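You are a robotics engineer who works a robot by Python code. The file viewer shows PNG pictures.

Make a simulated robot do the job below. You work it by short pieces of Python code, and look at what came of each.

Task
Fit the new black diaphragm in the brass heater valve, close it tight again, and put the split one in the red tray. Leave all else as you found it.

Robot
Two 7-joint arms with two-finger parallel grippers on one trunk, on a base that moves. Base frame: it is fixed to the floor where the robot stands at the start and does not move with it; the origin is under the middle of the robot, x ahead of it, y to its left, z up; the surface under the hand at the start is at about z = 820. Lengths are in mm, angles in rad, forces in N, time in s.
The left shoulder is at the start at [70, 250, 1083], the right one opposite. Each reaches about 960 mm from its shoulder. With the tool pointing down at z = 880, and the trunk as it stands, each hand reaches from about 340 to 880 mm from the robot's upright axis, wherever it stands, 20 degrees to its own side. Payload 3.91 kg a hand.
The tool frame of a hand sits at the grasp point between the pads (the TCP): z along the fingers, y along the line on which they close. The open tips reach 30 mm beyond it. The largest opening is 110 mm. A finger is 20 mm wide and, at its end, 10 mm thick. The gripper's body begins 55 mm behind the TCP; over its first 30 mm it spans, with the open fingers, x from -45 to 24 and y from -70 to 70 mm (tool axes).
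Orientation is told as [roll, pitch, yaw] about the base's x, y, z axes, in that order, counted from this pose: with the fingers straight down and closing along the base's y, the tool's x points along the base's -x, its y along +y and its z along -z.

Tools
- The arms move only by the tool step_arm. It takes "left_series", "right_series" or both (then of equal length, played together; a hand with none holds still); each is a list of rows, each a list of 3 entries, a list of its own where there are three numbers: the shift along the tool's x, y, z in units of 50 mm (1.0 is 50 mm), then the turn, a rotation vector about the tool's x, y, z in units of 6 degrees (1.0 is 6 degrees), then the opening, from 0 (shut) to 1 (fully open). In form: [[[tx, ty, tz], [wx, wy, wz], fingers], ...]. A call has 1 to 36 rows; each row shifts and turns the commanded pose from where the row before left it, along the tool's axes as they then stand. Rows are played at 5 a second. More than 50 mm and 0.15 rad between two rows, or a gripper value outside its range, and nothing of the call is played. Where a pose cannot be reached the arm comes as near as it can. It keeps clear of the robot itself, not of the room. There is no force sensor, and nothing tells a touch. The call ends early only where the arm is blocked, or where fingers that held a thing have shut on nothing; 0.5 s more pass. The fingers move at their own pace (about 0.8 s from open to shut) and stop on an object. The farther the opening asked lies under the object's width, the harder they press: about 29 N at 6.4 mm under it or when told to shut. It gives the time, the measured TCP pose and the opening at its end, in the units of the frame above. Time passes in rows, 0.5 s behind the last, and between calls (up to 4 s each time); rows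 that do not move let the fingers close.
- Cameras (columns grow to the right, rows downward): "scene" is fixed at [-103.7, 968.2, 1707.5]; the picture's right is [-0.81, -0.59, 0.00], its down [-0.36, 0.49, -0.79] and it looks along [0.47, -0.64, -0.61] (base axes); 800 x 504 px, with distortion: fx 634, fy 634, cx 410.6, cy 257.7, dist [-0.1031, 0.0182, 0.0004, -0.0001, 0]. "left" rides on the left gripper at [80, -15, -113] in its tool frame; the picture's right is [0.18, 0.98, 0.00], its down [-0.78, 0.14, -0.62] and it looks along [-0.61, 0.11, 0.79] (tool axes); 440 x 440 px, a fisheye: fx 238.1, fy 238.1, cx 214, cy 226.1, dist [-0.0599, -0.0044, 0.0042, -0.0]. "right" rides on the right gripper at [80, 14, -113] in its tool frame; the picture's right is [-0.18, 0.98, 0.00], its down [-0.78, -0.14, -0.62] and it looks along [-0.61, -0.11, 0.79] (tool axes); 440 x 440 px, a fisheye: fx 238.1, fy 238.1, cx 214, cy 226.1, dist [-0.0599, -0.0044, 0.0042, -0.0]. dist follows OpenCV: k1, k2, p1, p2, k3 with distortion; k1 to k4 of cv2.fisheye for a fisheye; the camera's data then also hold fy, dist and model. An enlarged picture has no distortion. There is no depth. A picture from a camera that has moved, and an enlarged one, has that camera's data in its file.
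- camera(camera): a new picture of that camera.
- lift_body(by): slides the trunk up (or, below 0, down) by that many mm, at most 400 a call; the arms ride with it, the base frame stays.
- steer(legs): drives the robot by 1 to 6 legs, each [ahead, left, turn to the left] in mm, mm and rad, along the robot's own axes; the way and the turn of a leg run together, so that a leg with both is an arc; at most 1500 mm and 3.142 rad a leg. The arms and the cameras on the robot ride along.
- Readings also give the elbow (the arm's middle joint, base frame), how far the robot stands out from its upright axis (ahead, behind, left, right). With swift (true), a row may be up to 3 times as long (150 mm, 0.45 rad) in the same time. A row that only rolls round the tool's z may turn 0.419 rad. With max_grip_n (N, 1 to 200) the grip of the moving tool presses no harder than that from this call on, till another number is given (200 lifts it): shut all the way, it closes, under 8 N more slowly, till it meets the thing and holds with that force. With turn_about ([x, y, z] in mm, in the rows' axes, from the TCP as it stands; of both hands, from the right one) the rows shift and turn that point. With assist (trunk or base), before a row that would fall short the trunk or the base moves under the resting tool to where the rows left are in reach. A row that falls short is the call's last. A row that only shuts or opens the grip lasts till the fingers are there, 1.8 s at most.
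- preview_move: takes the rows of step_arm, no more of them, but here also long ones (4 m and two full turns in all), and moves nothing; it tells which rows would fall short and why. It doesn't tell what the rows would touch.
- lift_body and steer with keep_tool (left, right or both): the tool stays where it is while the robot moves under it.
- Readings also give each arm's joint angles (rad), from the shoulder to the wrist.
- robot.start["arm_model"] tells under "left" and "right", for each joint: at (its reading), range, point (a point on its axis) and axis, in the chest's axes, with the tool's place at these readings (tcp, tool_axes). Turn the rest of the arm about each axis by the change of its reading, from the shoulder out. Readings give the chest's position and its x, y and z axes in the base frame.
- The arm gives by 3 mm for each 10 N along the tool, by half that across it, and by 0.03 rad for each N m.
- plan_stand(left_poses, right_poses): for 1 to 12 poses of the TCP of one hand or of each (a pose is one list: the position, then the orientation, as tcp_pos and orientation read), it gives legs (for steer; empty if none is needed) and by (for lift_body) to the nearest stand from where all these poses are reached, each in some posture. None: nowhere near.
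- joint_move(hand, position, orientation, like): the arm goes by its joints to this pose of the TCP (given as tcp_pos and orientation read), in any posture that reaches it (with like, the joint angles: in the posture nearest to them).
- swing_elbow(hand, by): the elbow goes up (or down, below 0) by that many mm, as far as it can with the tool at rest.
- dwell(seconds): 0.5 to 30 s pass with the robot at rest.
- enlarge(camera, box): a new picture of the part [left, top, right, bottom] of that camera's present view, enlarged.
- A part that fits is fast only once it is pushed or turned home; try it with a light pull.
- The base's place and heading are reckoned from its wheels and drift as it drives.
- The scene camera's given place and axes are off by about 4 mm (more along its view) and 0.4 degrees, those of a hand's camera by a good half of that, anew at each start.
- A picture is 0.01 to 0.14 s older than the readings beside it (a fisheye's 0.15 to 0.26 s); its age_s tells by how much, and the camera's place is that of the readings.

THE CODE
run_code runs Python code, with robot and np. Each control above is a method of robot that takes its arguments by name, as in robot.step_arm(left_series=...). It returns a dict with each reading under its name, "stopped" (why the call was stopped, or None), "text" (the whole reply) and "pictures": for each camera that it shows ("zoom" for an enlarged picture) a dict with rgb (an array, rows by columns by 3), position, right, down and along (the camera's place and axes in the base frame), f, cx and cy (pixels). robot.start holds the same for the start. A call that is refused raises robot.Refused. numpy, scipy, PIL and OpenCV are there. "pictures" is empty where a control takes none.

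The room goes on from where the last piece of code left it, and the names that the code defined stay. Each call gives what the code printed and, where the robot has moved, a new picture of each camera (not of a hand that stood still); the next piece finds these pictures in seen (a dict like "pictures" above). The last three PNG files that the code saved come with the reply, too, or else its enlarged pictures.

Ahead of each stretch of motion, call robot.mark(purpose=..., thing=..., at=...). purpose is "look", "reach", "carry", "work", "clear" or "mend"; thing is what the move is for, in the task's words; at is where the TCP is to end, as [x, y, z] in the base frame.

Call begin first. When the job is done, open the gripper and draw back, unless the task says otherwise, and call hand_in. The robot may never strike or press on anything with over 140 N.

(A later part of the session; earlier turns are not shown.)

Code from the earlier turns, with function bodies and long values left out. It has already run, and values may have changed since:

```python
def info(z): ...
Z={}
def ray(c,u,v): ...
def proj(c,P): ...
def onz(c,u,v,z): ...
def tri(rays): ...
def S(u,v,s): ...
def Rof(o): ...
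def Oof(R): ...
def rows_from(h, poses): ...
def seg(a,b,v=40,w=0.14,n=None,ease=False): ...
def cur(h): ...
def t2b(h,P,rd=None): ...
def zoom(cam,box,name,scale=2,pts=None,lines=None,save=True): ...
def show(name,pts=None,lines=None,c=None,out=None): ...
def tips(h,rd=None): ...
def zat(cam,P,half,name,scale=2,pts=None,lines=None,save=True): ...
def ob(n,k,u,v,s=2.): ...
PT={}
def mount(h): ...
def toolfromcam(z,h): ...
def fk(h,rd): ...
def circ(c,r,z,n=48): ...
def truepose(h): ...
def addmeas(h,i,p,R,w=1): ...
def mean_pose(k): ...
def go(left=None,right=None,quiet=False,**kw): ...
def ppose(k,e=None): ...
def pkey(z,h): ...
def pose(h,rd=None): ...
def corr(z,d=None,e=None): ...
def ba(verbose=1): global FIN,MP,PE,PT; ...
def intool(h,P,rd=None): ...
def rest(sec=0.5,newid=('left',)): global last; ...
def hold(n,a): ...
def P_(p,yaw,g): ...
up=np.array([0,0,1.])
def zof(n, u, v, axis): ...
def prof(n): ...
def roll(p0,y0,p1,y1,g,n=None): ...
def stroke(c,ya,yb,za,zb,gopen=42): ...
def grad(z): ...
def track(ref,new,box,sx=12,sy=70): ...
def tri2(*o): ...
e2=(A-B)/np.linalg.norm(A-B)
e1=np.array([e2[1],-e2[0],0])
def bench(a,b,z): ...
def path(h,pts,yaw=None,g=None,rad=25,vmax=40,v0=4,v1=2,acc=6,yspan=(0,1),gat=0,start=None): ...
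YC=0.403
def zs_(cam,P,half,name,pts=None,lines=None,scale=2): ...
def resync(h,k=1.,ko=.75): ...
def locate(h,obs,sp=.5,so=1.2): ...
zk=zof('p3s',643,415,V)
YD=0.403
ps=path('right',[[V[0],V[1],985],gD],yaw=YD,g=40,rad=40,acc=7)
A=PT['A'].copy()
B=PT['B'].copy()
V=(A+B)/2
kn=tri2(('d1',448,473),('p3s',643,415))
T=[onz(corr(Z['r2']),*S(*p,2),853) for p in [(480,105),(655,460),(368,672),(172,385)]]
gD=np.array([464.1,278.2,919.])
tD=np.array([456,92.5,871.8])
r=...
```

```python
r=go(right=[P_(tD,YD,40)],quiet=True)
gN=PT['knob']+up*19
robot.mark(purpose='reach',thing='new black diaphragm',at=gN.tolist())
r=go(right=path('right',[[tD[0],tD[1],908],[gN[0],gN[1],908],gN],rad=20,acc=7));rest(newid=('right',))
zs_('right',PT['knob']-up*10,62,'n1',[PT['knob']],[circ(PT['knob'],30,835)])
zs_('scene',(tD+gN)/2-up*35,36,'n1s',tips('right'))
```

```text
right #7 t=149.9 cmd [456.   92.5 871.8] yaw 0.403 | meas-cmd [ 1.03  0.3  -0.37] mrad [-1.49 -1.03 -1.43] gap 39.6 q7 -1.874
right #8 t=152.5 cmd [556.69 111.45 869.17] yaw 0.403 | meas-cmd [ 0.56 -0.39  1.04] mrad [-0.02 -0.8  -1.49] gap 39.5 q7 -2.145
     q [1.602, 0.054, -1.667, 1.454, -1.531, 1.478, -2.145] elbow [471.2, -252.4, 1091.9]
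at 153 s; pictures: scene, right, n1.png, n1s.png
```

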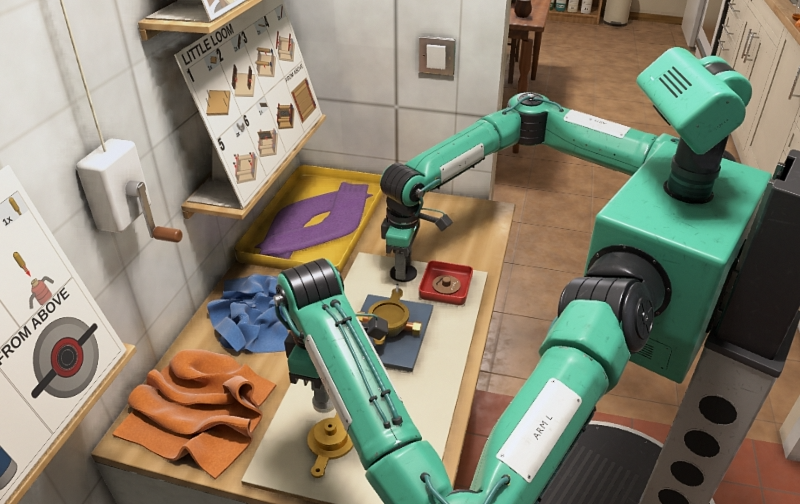

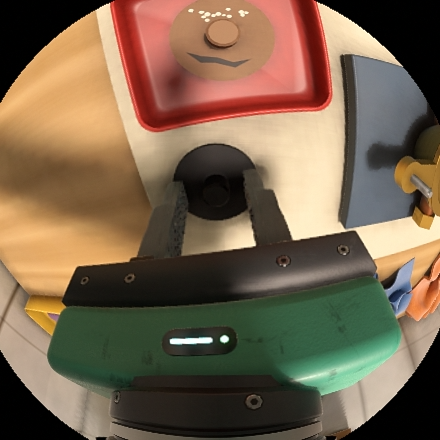

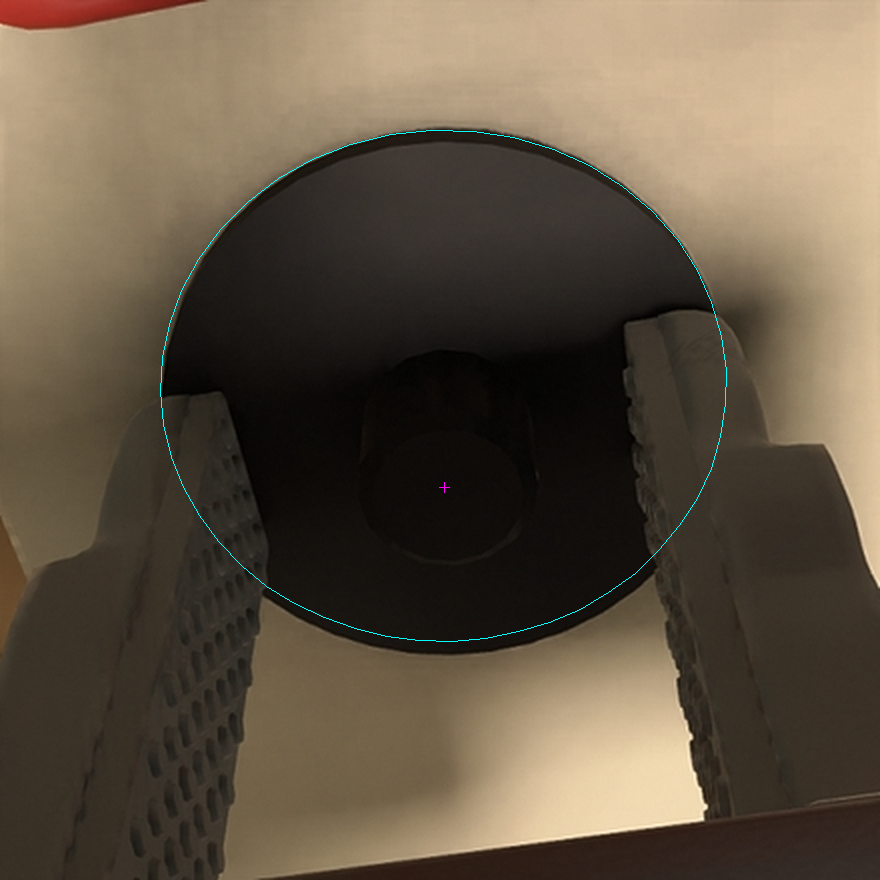

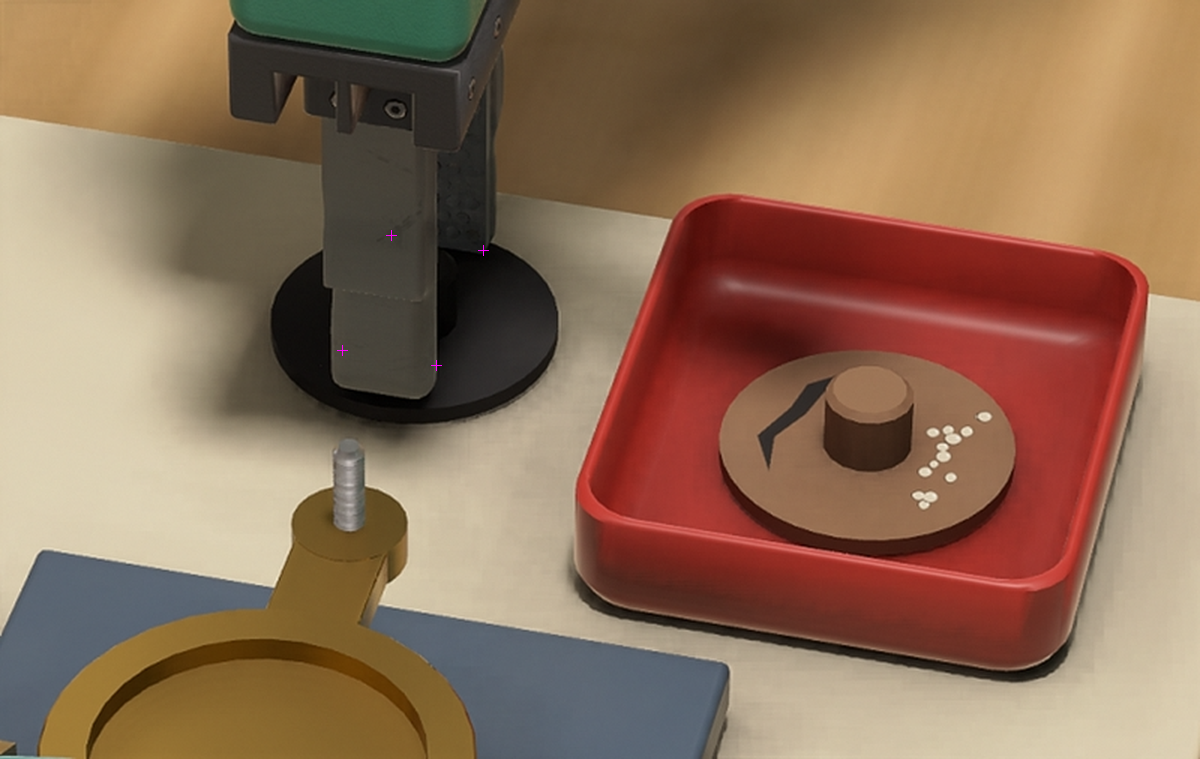

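```python
kn=tri2(('n1',448,495),('d2s',183,203));print(kn,intool('right',kn[0]))
gN=cur('right')[0]+e1*.4+e2*.7-up*.8
r=go(right=[P_(gN,YD,40),P_(gN,YD,0)],quiet=True)
robot.mark(purpose='carry',thing='new black diaphragm',at=[V[0],V[1],919])
hN=np.array([V[0]-.3,V[1]+.2,929.])
if 14<r['right_finger_gap']<20:
    r=go(right=path('right',[[gN[0],gN[1],965],[hN[0],hN[1],965],hN],rad=[55,22],acc=6,v0=4,v1=2));rest(newid=('right',))
zs_('right',V-up*10,105,'n2',[A,B],[circ(V,30,895),circ(V,40,886.2)])
zs_('scene',V,32,'n2s',None,[circ(V,30,895),circ(V,40,886.2)])
zs_('left',V-up*15,32,'n2l',[A,B],[circ(V,30,895),circ(V,40,886.2)])
```

```text
(array([556.84, 111.88, 850.27]), [0.48, 0.48]) [ 0.02  0.91 19.98]
right #10 t=153.7 cmd [556.78 112.25 868.37] yaw 0.403 | meas-cmd [ 0.21 -0.14 -0.97] mrad [-1.46  1.11 -1.25] gap 16.2 q7 -2.147
right #11 t=157.5 cmd [464.62 278.15 929.  ] yaw 0.403 | meas-cmd [ 1.12  0.32 -1.31] mrad [-1.34  1.37 -0.55] gap 16.2 q7 -1.988
     q [1.696, -0.347, -1.607, 1.211, -1.433, 1.538, -1.988] elbow [437.9, -95.3, 1129.3]
at 158 s; pictures: scene, right, n2.png, n2s.png, n2l.png
```

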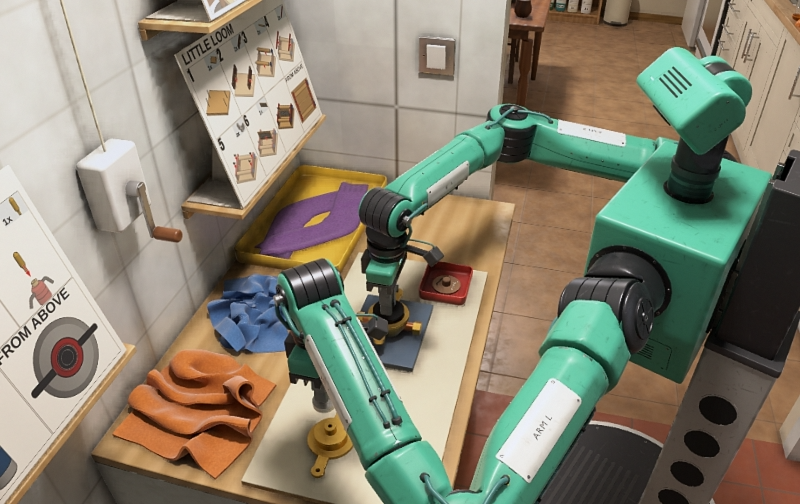

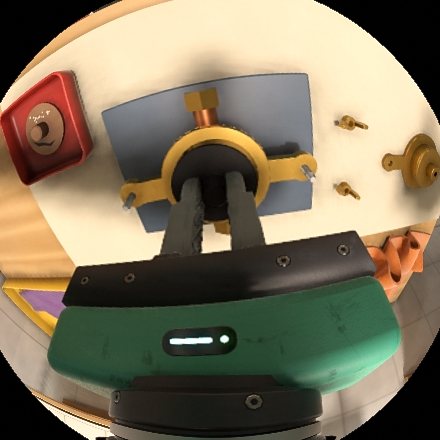

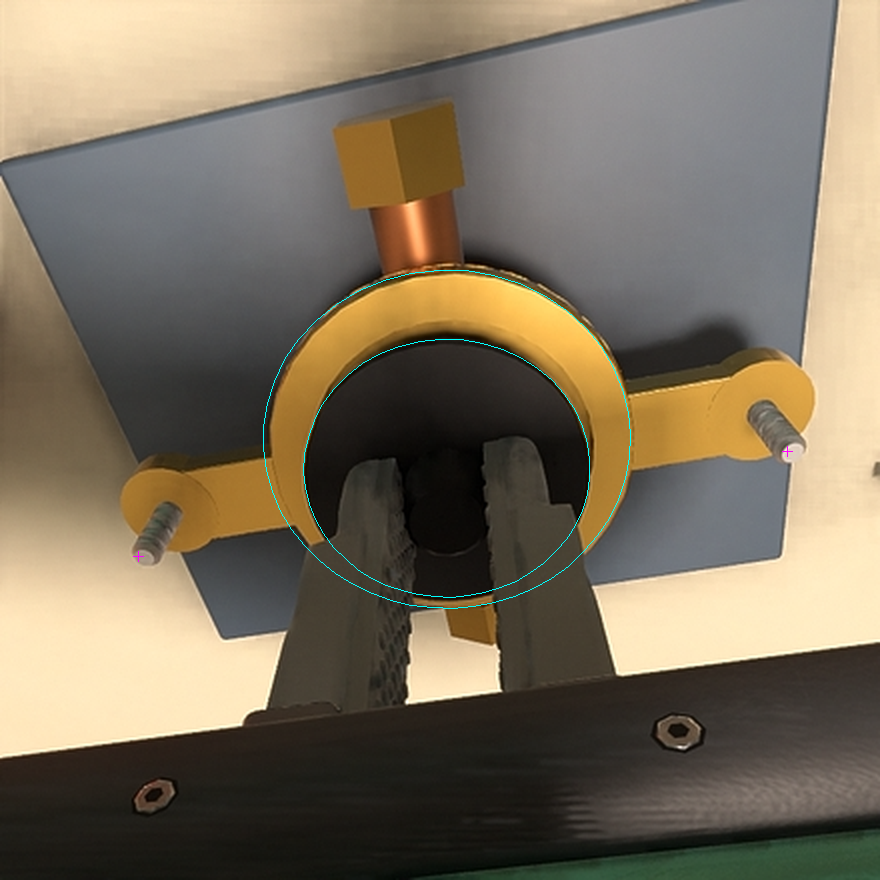

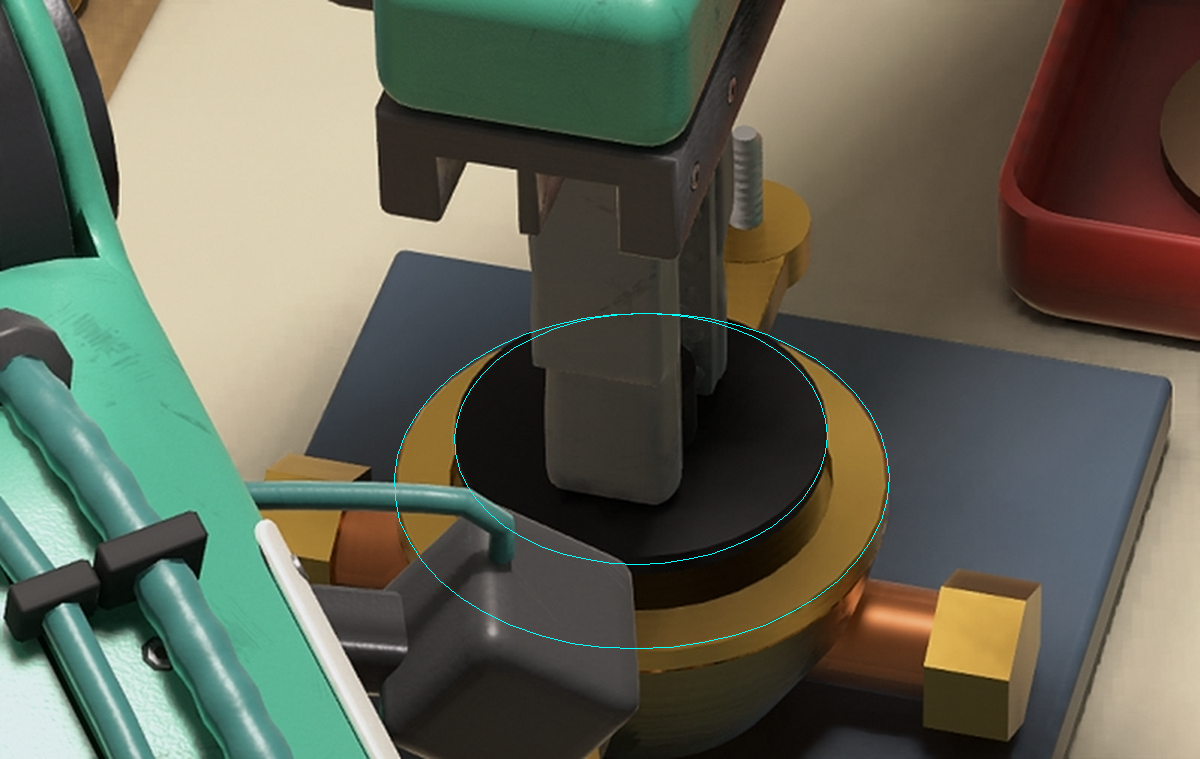

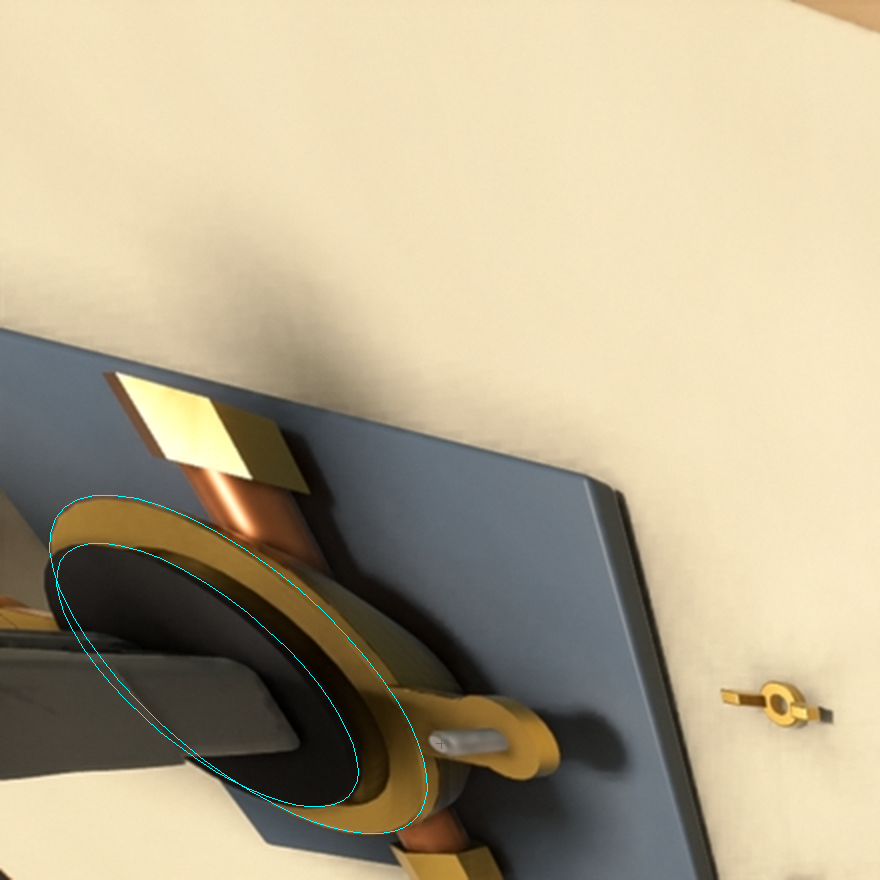

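```python
p=cur('right')[0]+e2*1.3-e1*.2-up*4
r=go(right=seg(cur('right'),P_(p,YD,0),n=2),quiet=True);rest(newid=('right',))
zs_('right',V-up*10,105,'n3',[A,B],[circ(V,30,891.2),circ(V,40,886.2)])
zs_('scene',V-up*15,20,'n3s',None,[circ(V,30,891.2)])
```

```text
right #13 t=158.7 cmd [463.93 279.27 925.  ] yaw 0.403 | meas-cmd [ 0.78  0.1  -0.52] mrad [-2.03  0.45 -0.95] gap 16.2 q7 -1.986
at 159 s; pictures: scene, right, n3.png, n3s.png
```

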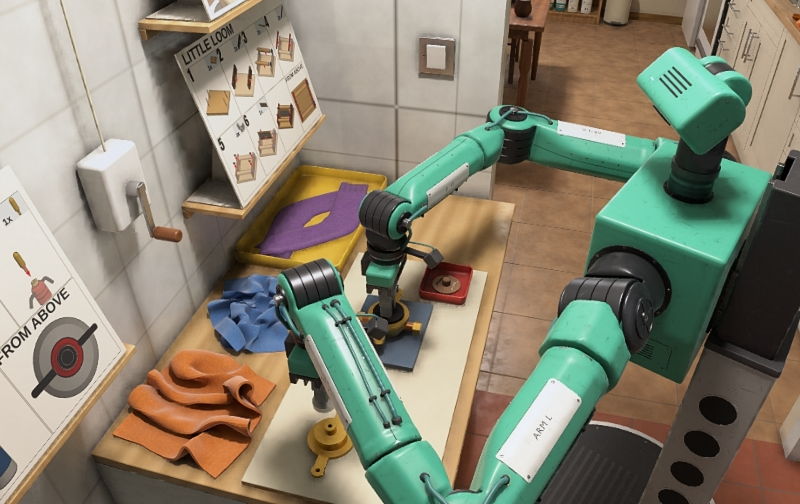

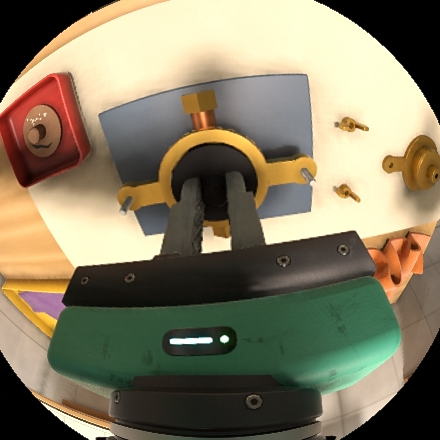

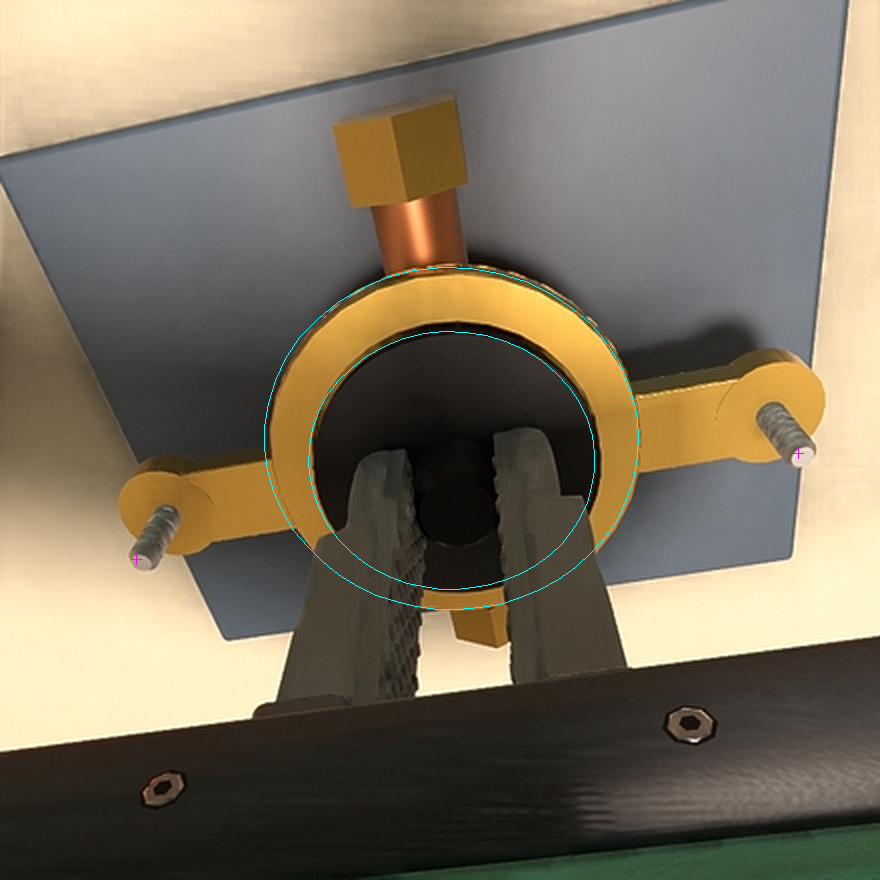

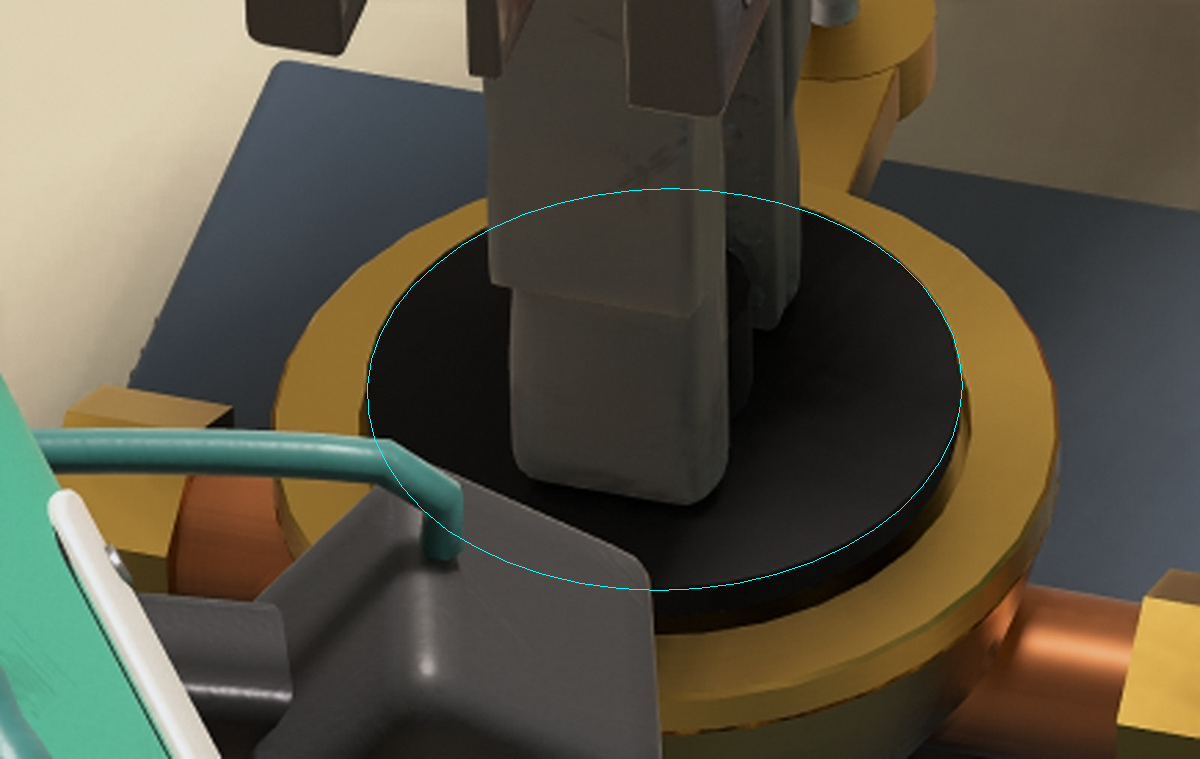

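```python
p=cur('right')[0]+e2*.15-e1*.1-up*7.2
r=go(right=seg(cur('right'),P_(p,YD,0),n=4),quiet=True);rest(newid=('right',))
zs_('right',V-up*15,62,'n4')
zs_('scene',V-up*15,20,'n4s',None,[circ(V,30,885.6)])
```

```text
right #15 t=160.3 cmd [463.78 279.37 917.8 ] yaw 0.403 | meas-cmd [ 0.57 -0.12  0.46] mrad [-1.24  1.76 -0.38] gap 16.2 q7 -1.988
at 161 s; pictures: scene, right, n4.png, n4s.png
```

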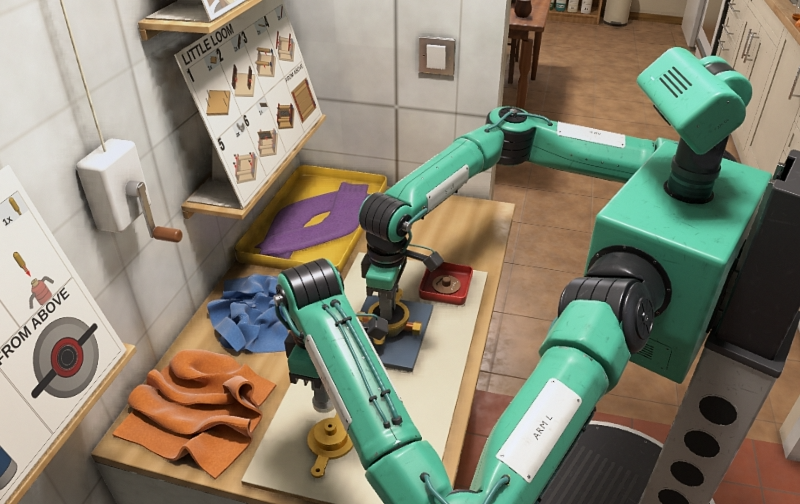

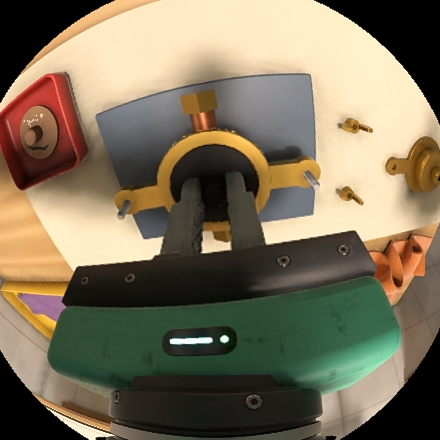

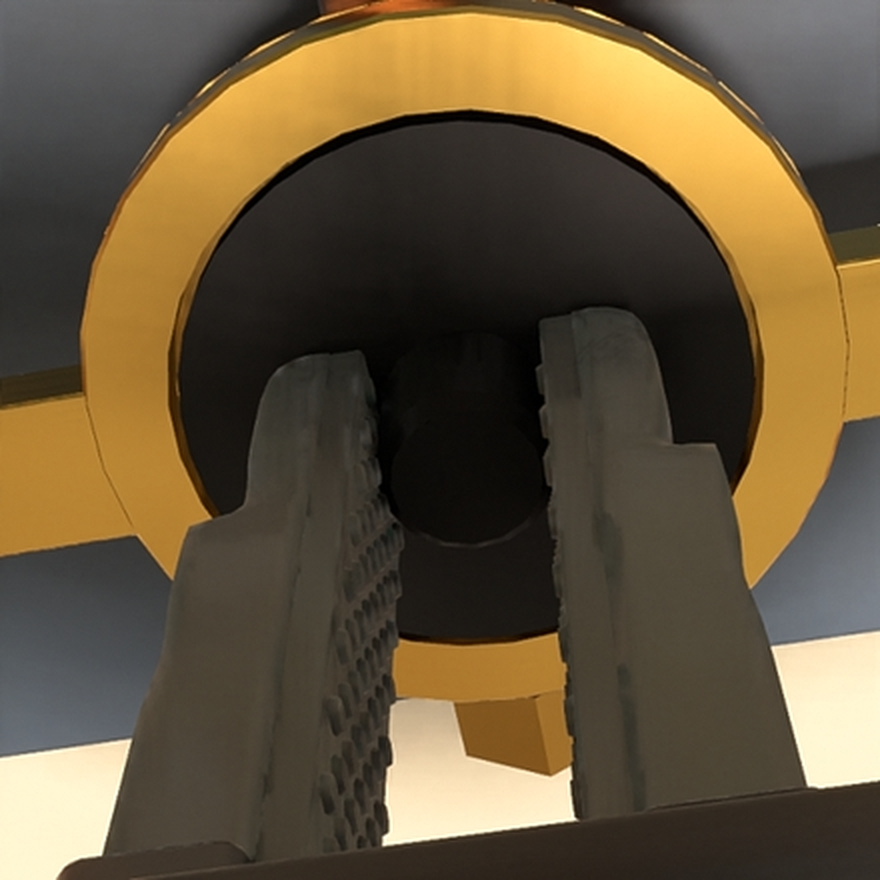

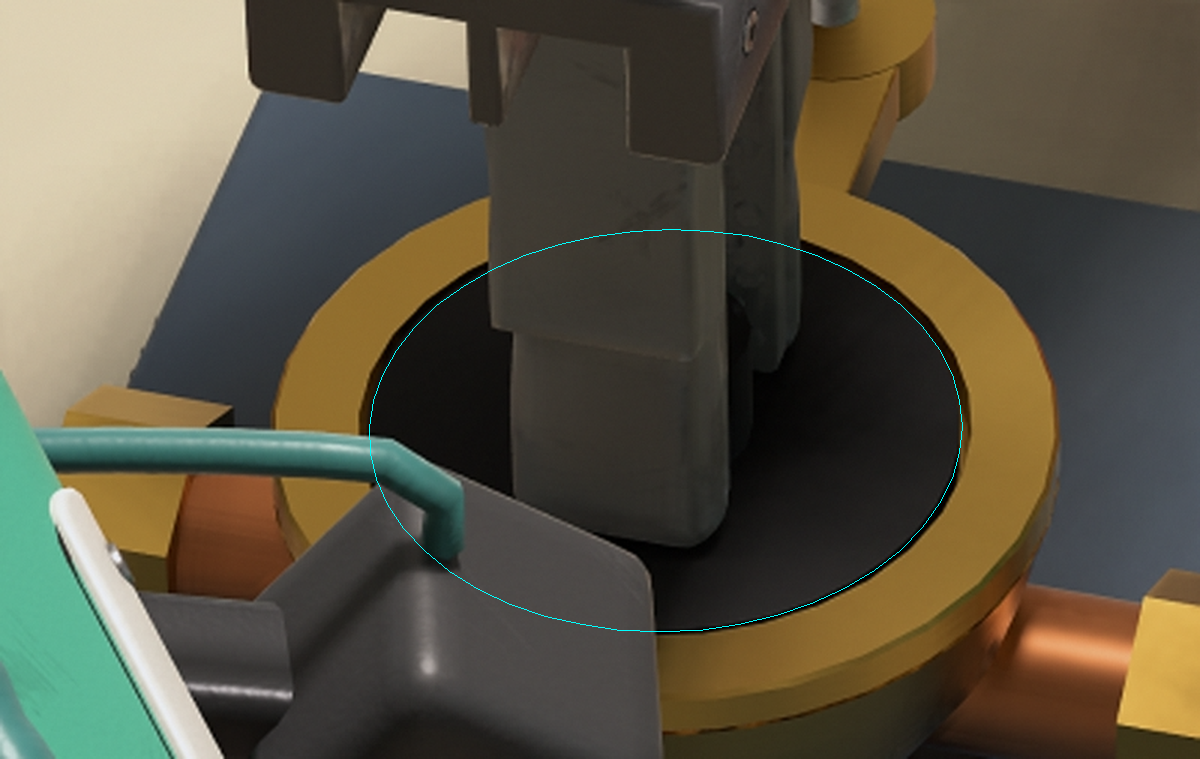

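```python
robot.mark(purpose='clear',thing='new black diaphragm',at=[470,-10,1045])
p=cur('right')[0]
st=P_(p+up*.6,YD,40)
r=go(right=[P_(p,YD,40)]+path('right',[[p[0],p[1],985],[470,-10,1045]],g=40,rad=35,acc=8,v0=6,v1=6));rest(newid=('right',))
zs_('scene',V,32,'n5s',None,[circ(V,9,899)])
zs_('right',V,26,'n5r',[A,B],[circ(V,9,899)])
robot.mark(purpose='carry',thing='push plate and pin of the heater valve',at=[V[0],V[1],941])
hP=np.array([V[0]+.5,V[1],951.])
r=go(left=path('left',[[hP[0],hP[1],985],hP],rad=20,acc=6,v0=5,v1=2));rest()
zs_('left',V+up*10,100,'p4',[A,B],[circ(V,19,913)])
```

```text
right #17 t=164.7 cmd [ 470.  -10. 1045.] yaw 0.403 | meas-cmd [ 0.43 -0.73 -0.84] mrad [-2.32  1.27 -1.82] gap 40.6 q7 -2.002
     q [1.819, 0.374, -1.435, 1.878, -1.281, 1.712, -2.002] elbow [437.3, -376.5, 1177.9]
left #48 t=168.8 cmd [465.42 277.95 951.  ] yaw 0.403 | meas-cmd [-1.06  0.2  -0.43] mrad [ 0.16 -1.96  0.82] gap 3.6 q7 1.393
     q [-0.742, 2.22, 0.744, 2.171, 1.904, -1.23, 1.393] elbow [251.6, 560.2, 1261.3]
at 169 s; pictures: scene, right, left, n5s.png, n5r.png, p4.png
```

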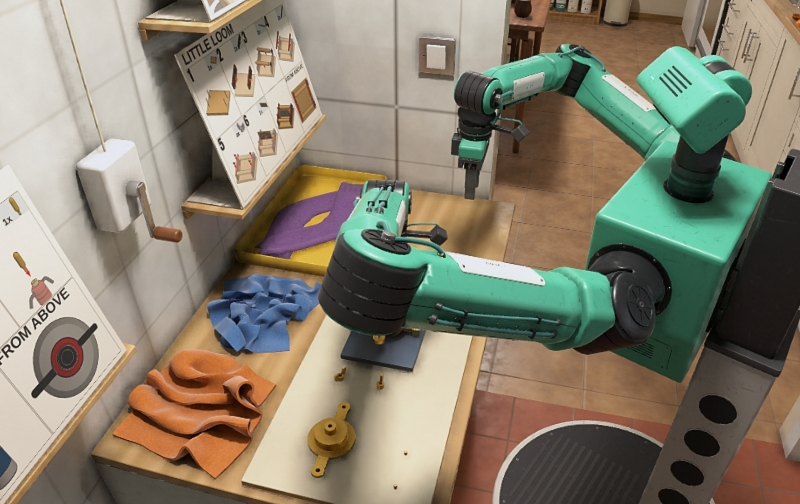

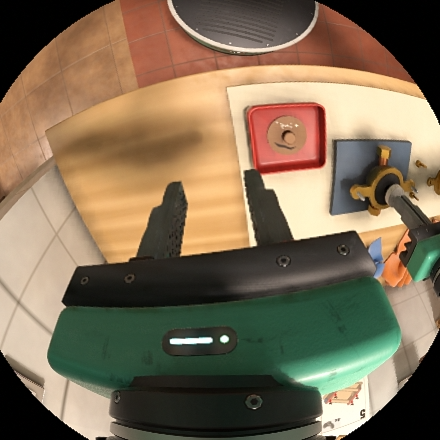

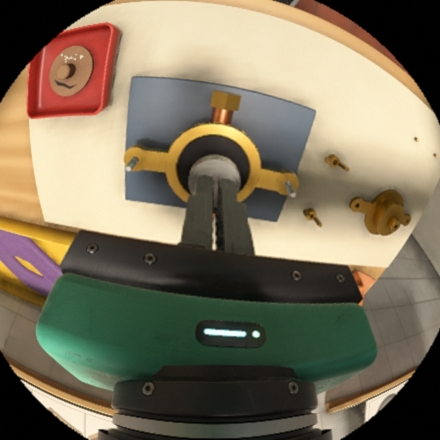

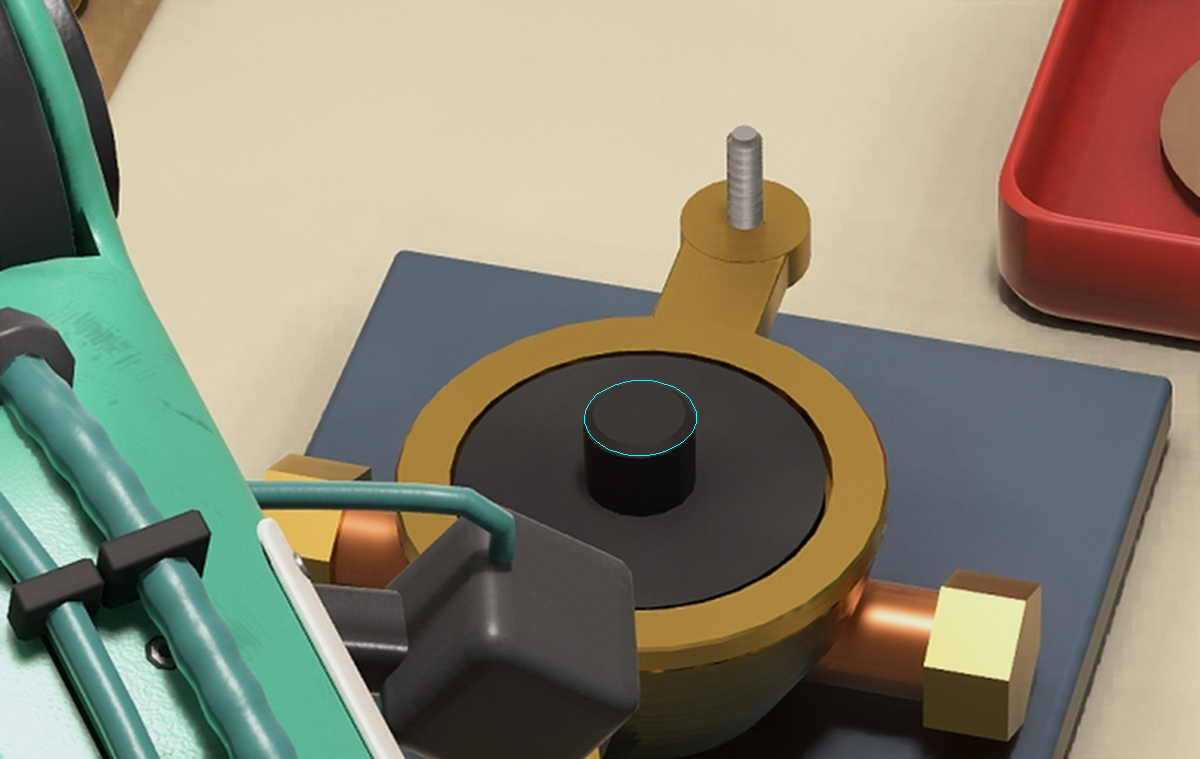

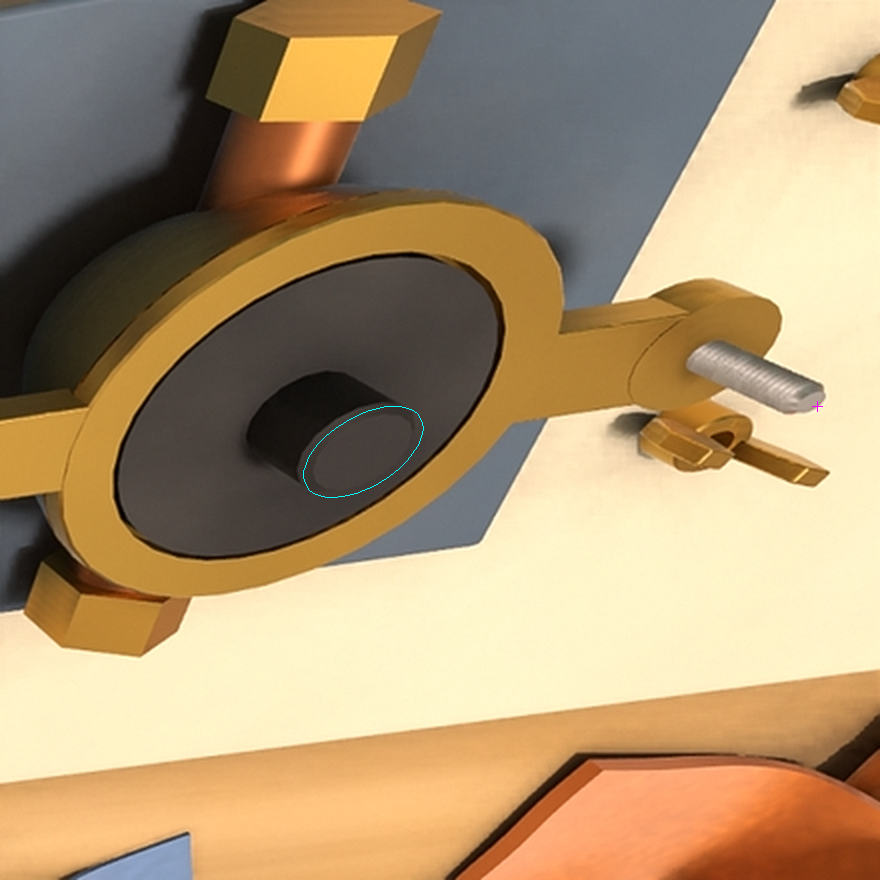

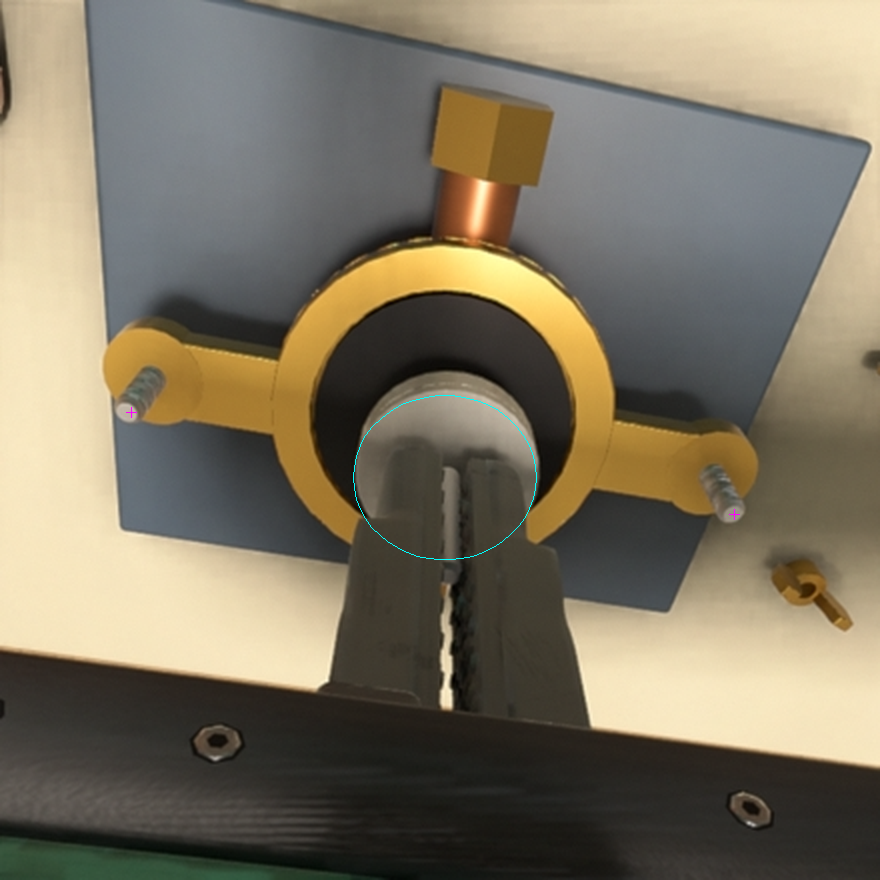

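```python
locate('left',[('p4','A',733,514,1.5),('p4','B',127,413,1.5),('p4','c1',872,143,3),('p4','c3',121,530,3),('p4','c4',667,612,3)])
zs_('left',V+up*12,42,'p5',[V+up*43.6],[circ(V,19,913),circ(V,19,903.5),circ(V,31,886.2)])
zs_('right',V,32,'p5r',[A,B],[circ(V,19,913),circ(V,19,903.5),circ(V,31,886.2)])
```

```text
located [464.23 278.64 950.31] ori mrad [ -0.26  -2.03 402.85] corr [-0.09  0.51 -0.34  0.39  0.09 -0.38] res [-0.24  0.1   0.63 -0.41 -0.17  1.08  0.18 -0.65  0.63 -0.02]
at 169 s; pictures: p5.png, p5r.png
```

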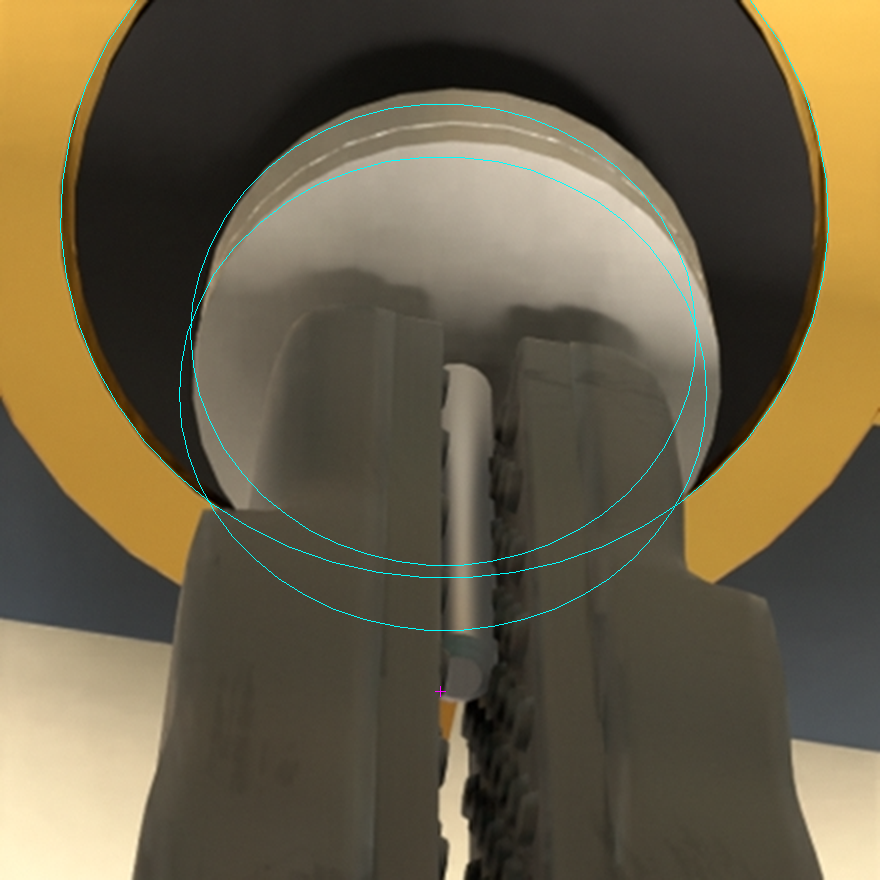

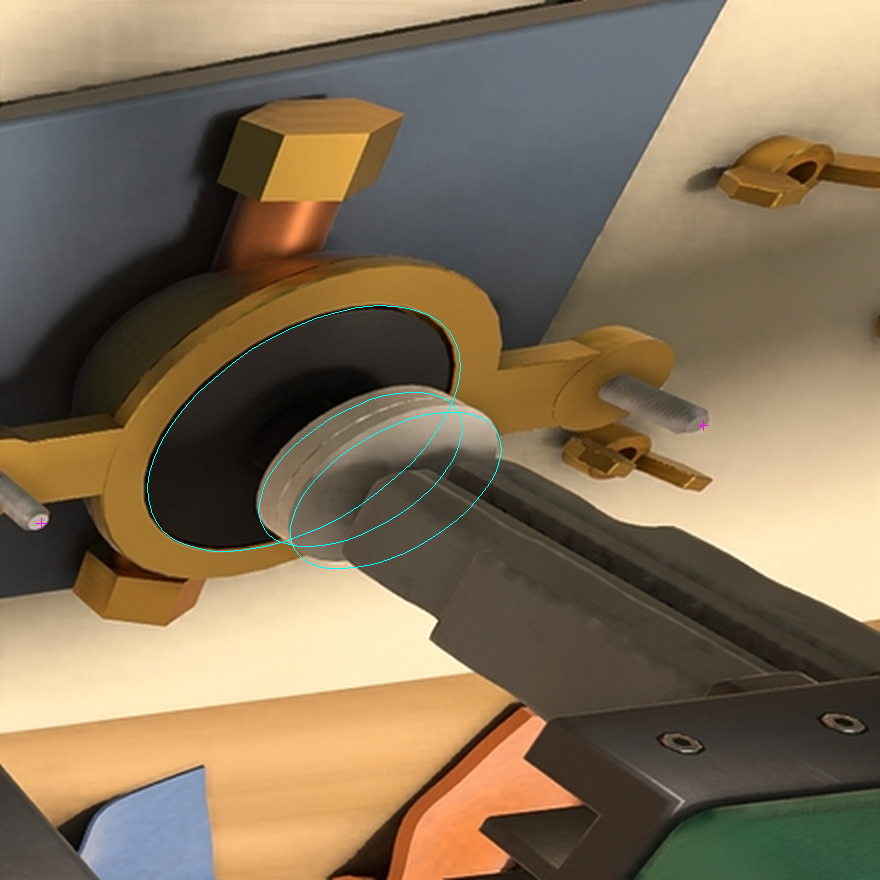

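```python
locate('right',[('p5r','A',699,421,1.5),('p5r','B',38,521,1.5),('n5r','A',811,402,1.5),('n5r','c4',482,545,3)])
c=corr(Z['p5']);u0=(proj(c,[V[0],V[1],913])[0]+.5)*2-.5
pc=onz(c,*S(u0[0]+13,u0[1]-16,2),912.35);pt=onz(c,*S(460,677,2),948.2);print(pc-V,pt-V,intool('left',pc),intool('left',pt))
d=V-pc;d[2]=0
p=cur('left')[0]+d
r=go(left=[P_(p-up*1.5,YC,0),P_(p-up*2.5,YC,0)]+seg(P_(p-up*2.5,YC,0),P_(p-up*10.2,YC,0),n=4),quiet=True);rest()
zs_('left',V+up*10,100,'p6',[A,B,PT['pin']],[circ(V,19,903)])
zs_('right',V,32,'p6r',[A,B],[circ(V,19,903),circ(V,19,893.5)])
```

```text
located [ 470.8   -10.18 1044.94] ori mrad [ -1.06   1.47 401.7 ] corr [ 0.04  0.35  0.45  0.85  0.15 -0.16] res [-0.38  1.62  0.26  0.19  0.71 -0.7  -0.68 -0.94]
[-1.3   0.26  7.35] [-1.27  0.55 43.2 ] [ 0.81 -0.14 37.96] [0.59 0.11 2.11]
left #50 t=170.8 cmd [466.73 277.7  940.8 ] yaw 0.403 | meas-cmd [-0.98  0.97  0.1 ] mrad [-0.03 -1.75 -0.42] gap 3.6 q7 1.396
at 171 s; pictures: scene, left, p6.png, p6r.png
```

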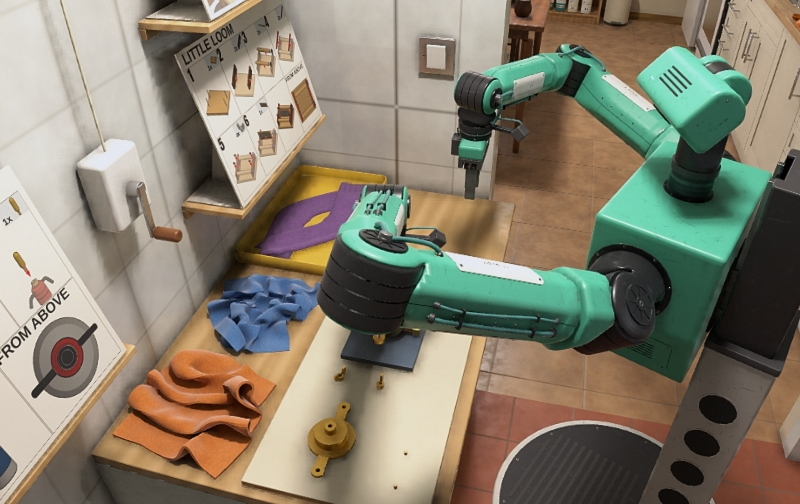

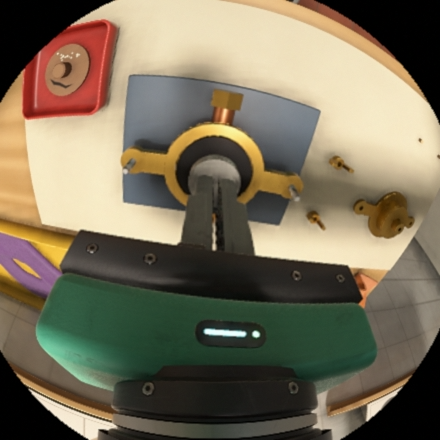

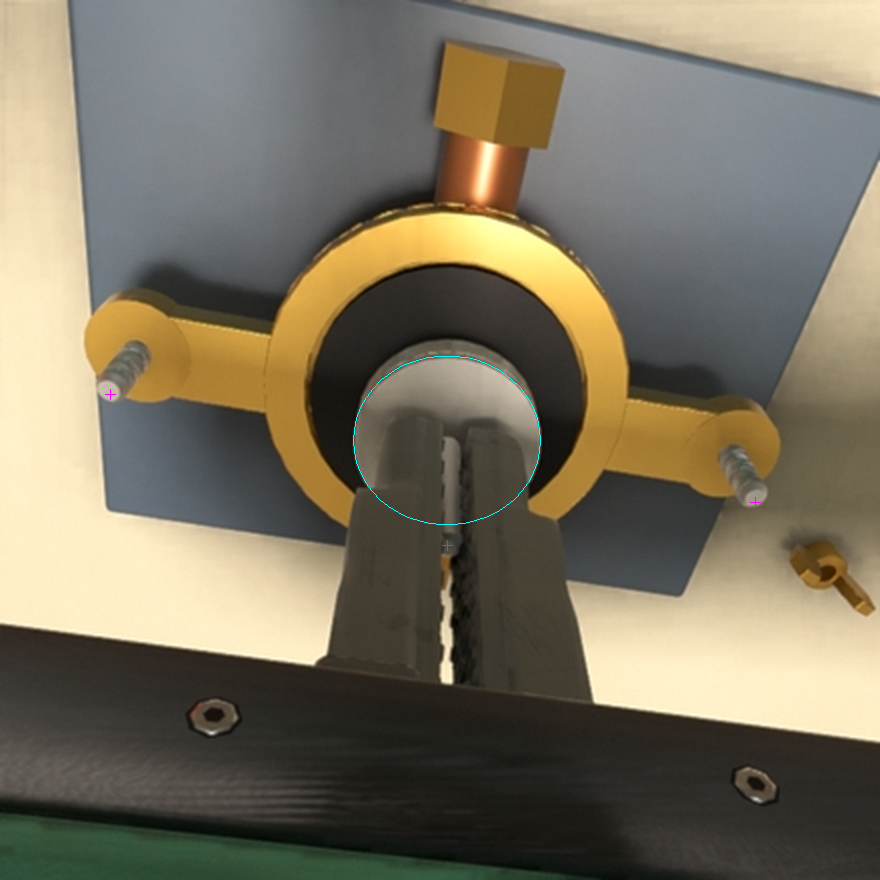

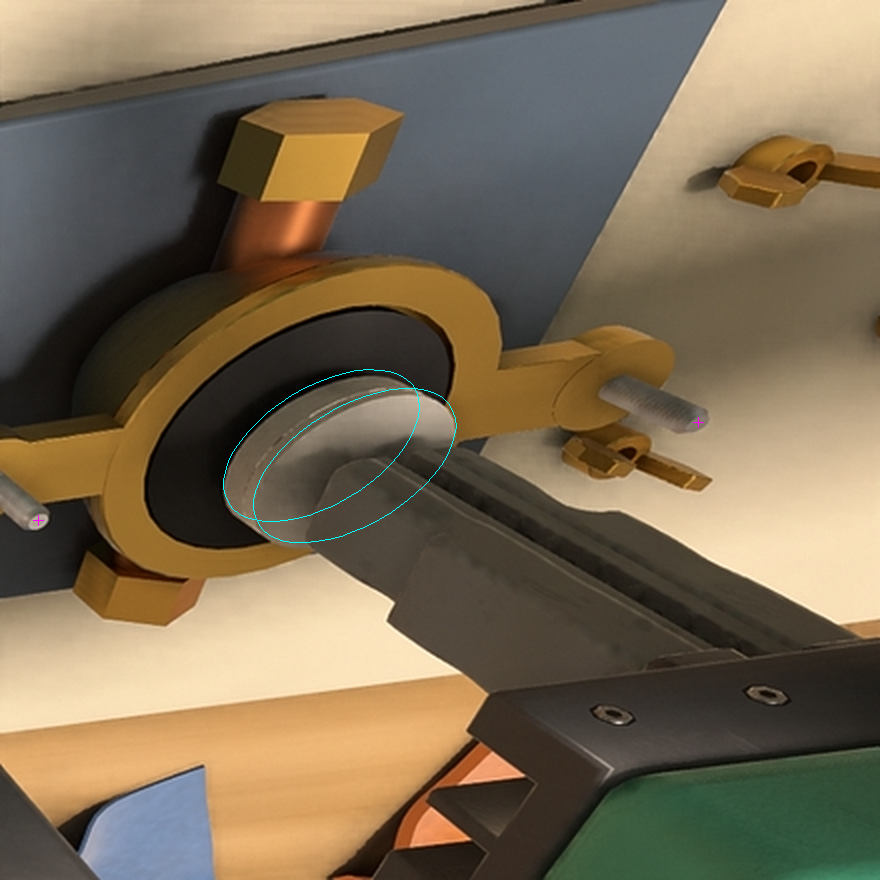

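```python
p=cur('left')[0]-e1*.7-e2*.2-up*.3
r=go(left=[P_(p,YC,0),P_(p,YC,0),P_(p,YC,40)],quiet=True);rest()
zs_('left',V+up*10,100,'p7',[A,B,PT['pin']],[circ(V,19,903)])
zs_('right',V,32,'p7r',[A,B,PT['pin']],[circ(V,19,903)])
zs_('left',V+up*12,42,'p7z')
```

```text
left #52 t=172.1 cmd [466.16 277.24 940.5 ] yaw 0.403 | meas-cmd [-1.49  1.9   0.48] mrad [-0.44 -0.91 -0.85] gap 39.8 q7 1.398
at 173 s; pictures: scene, left, p7.png, p7r.png, p7z.png
```

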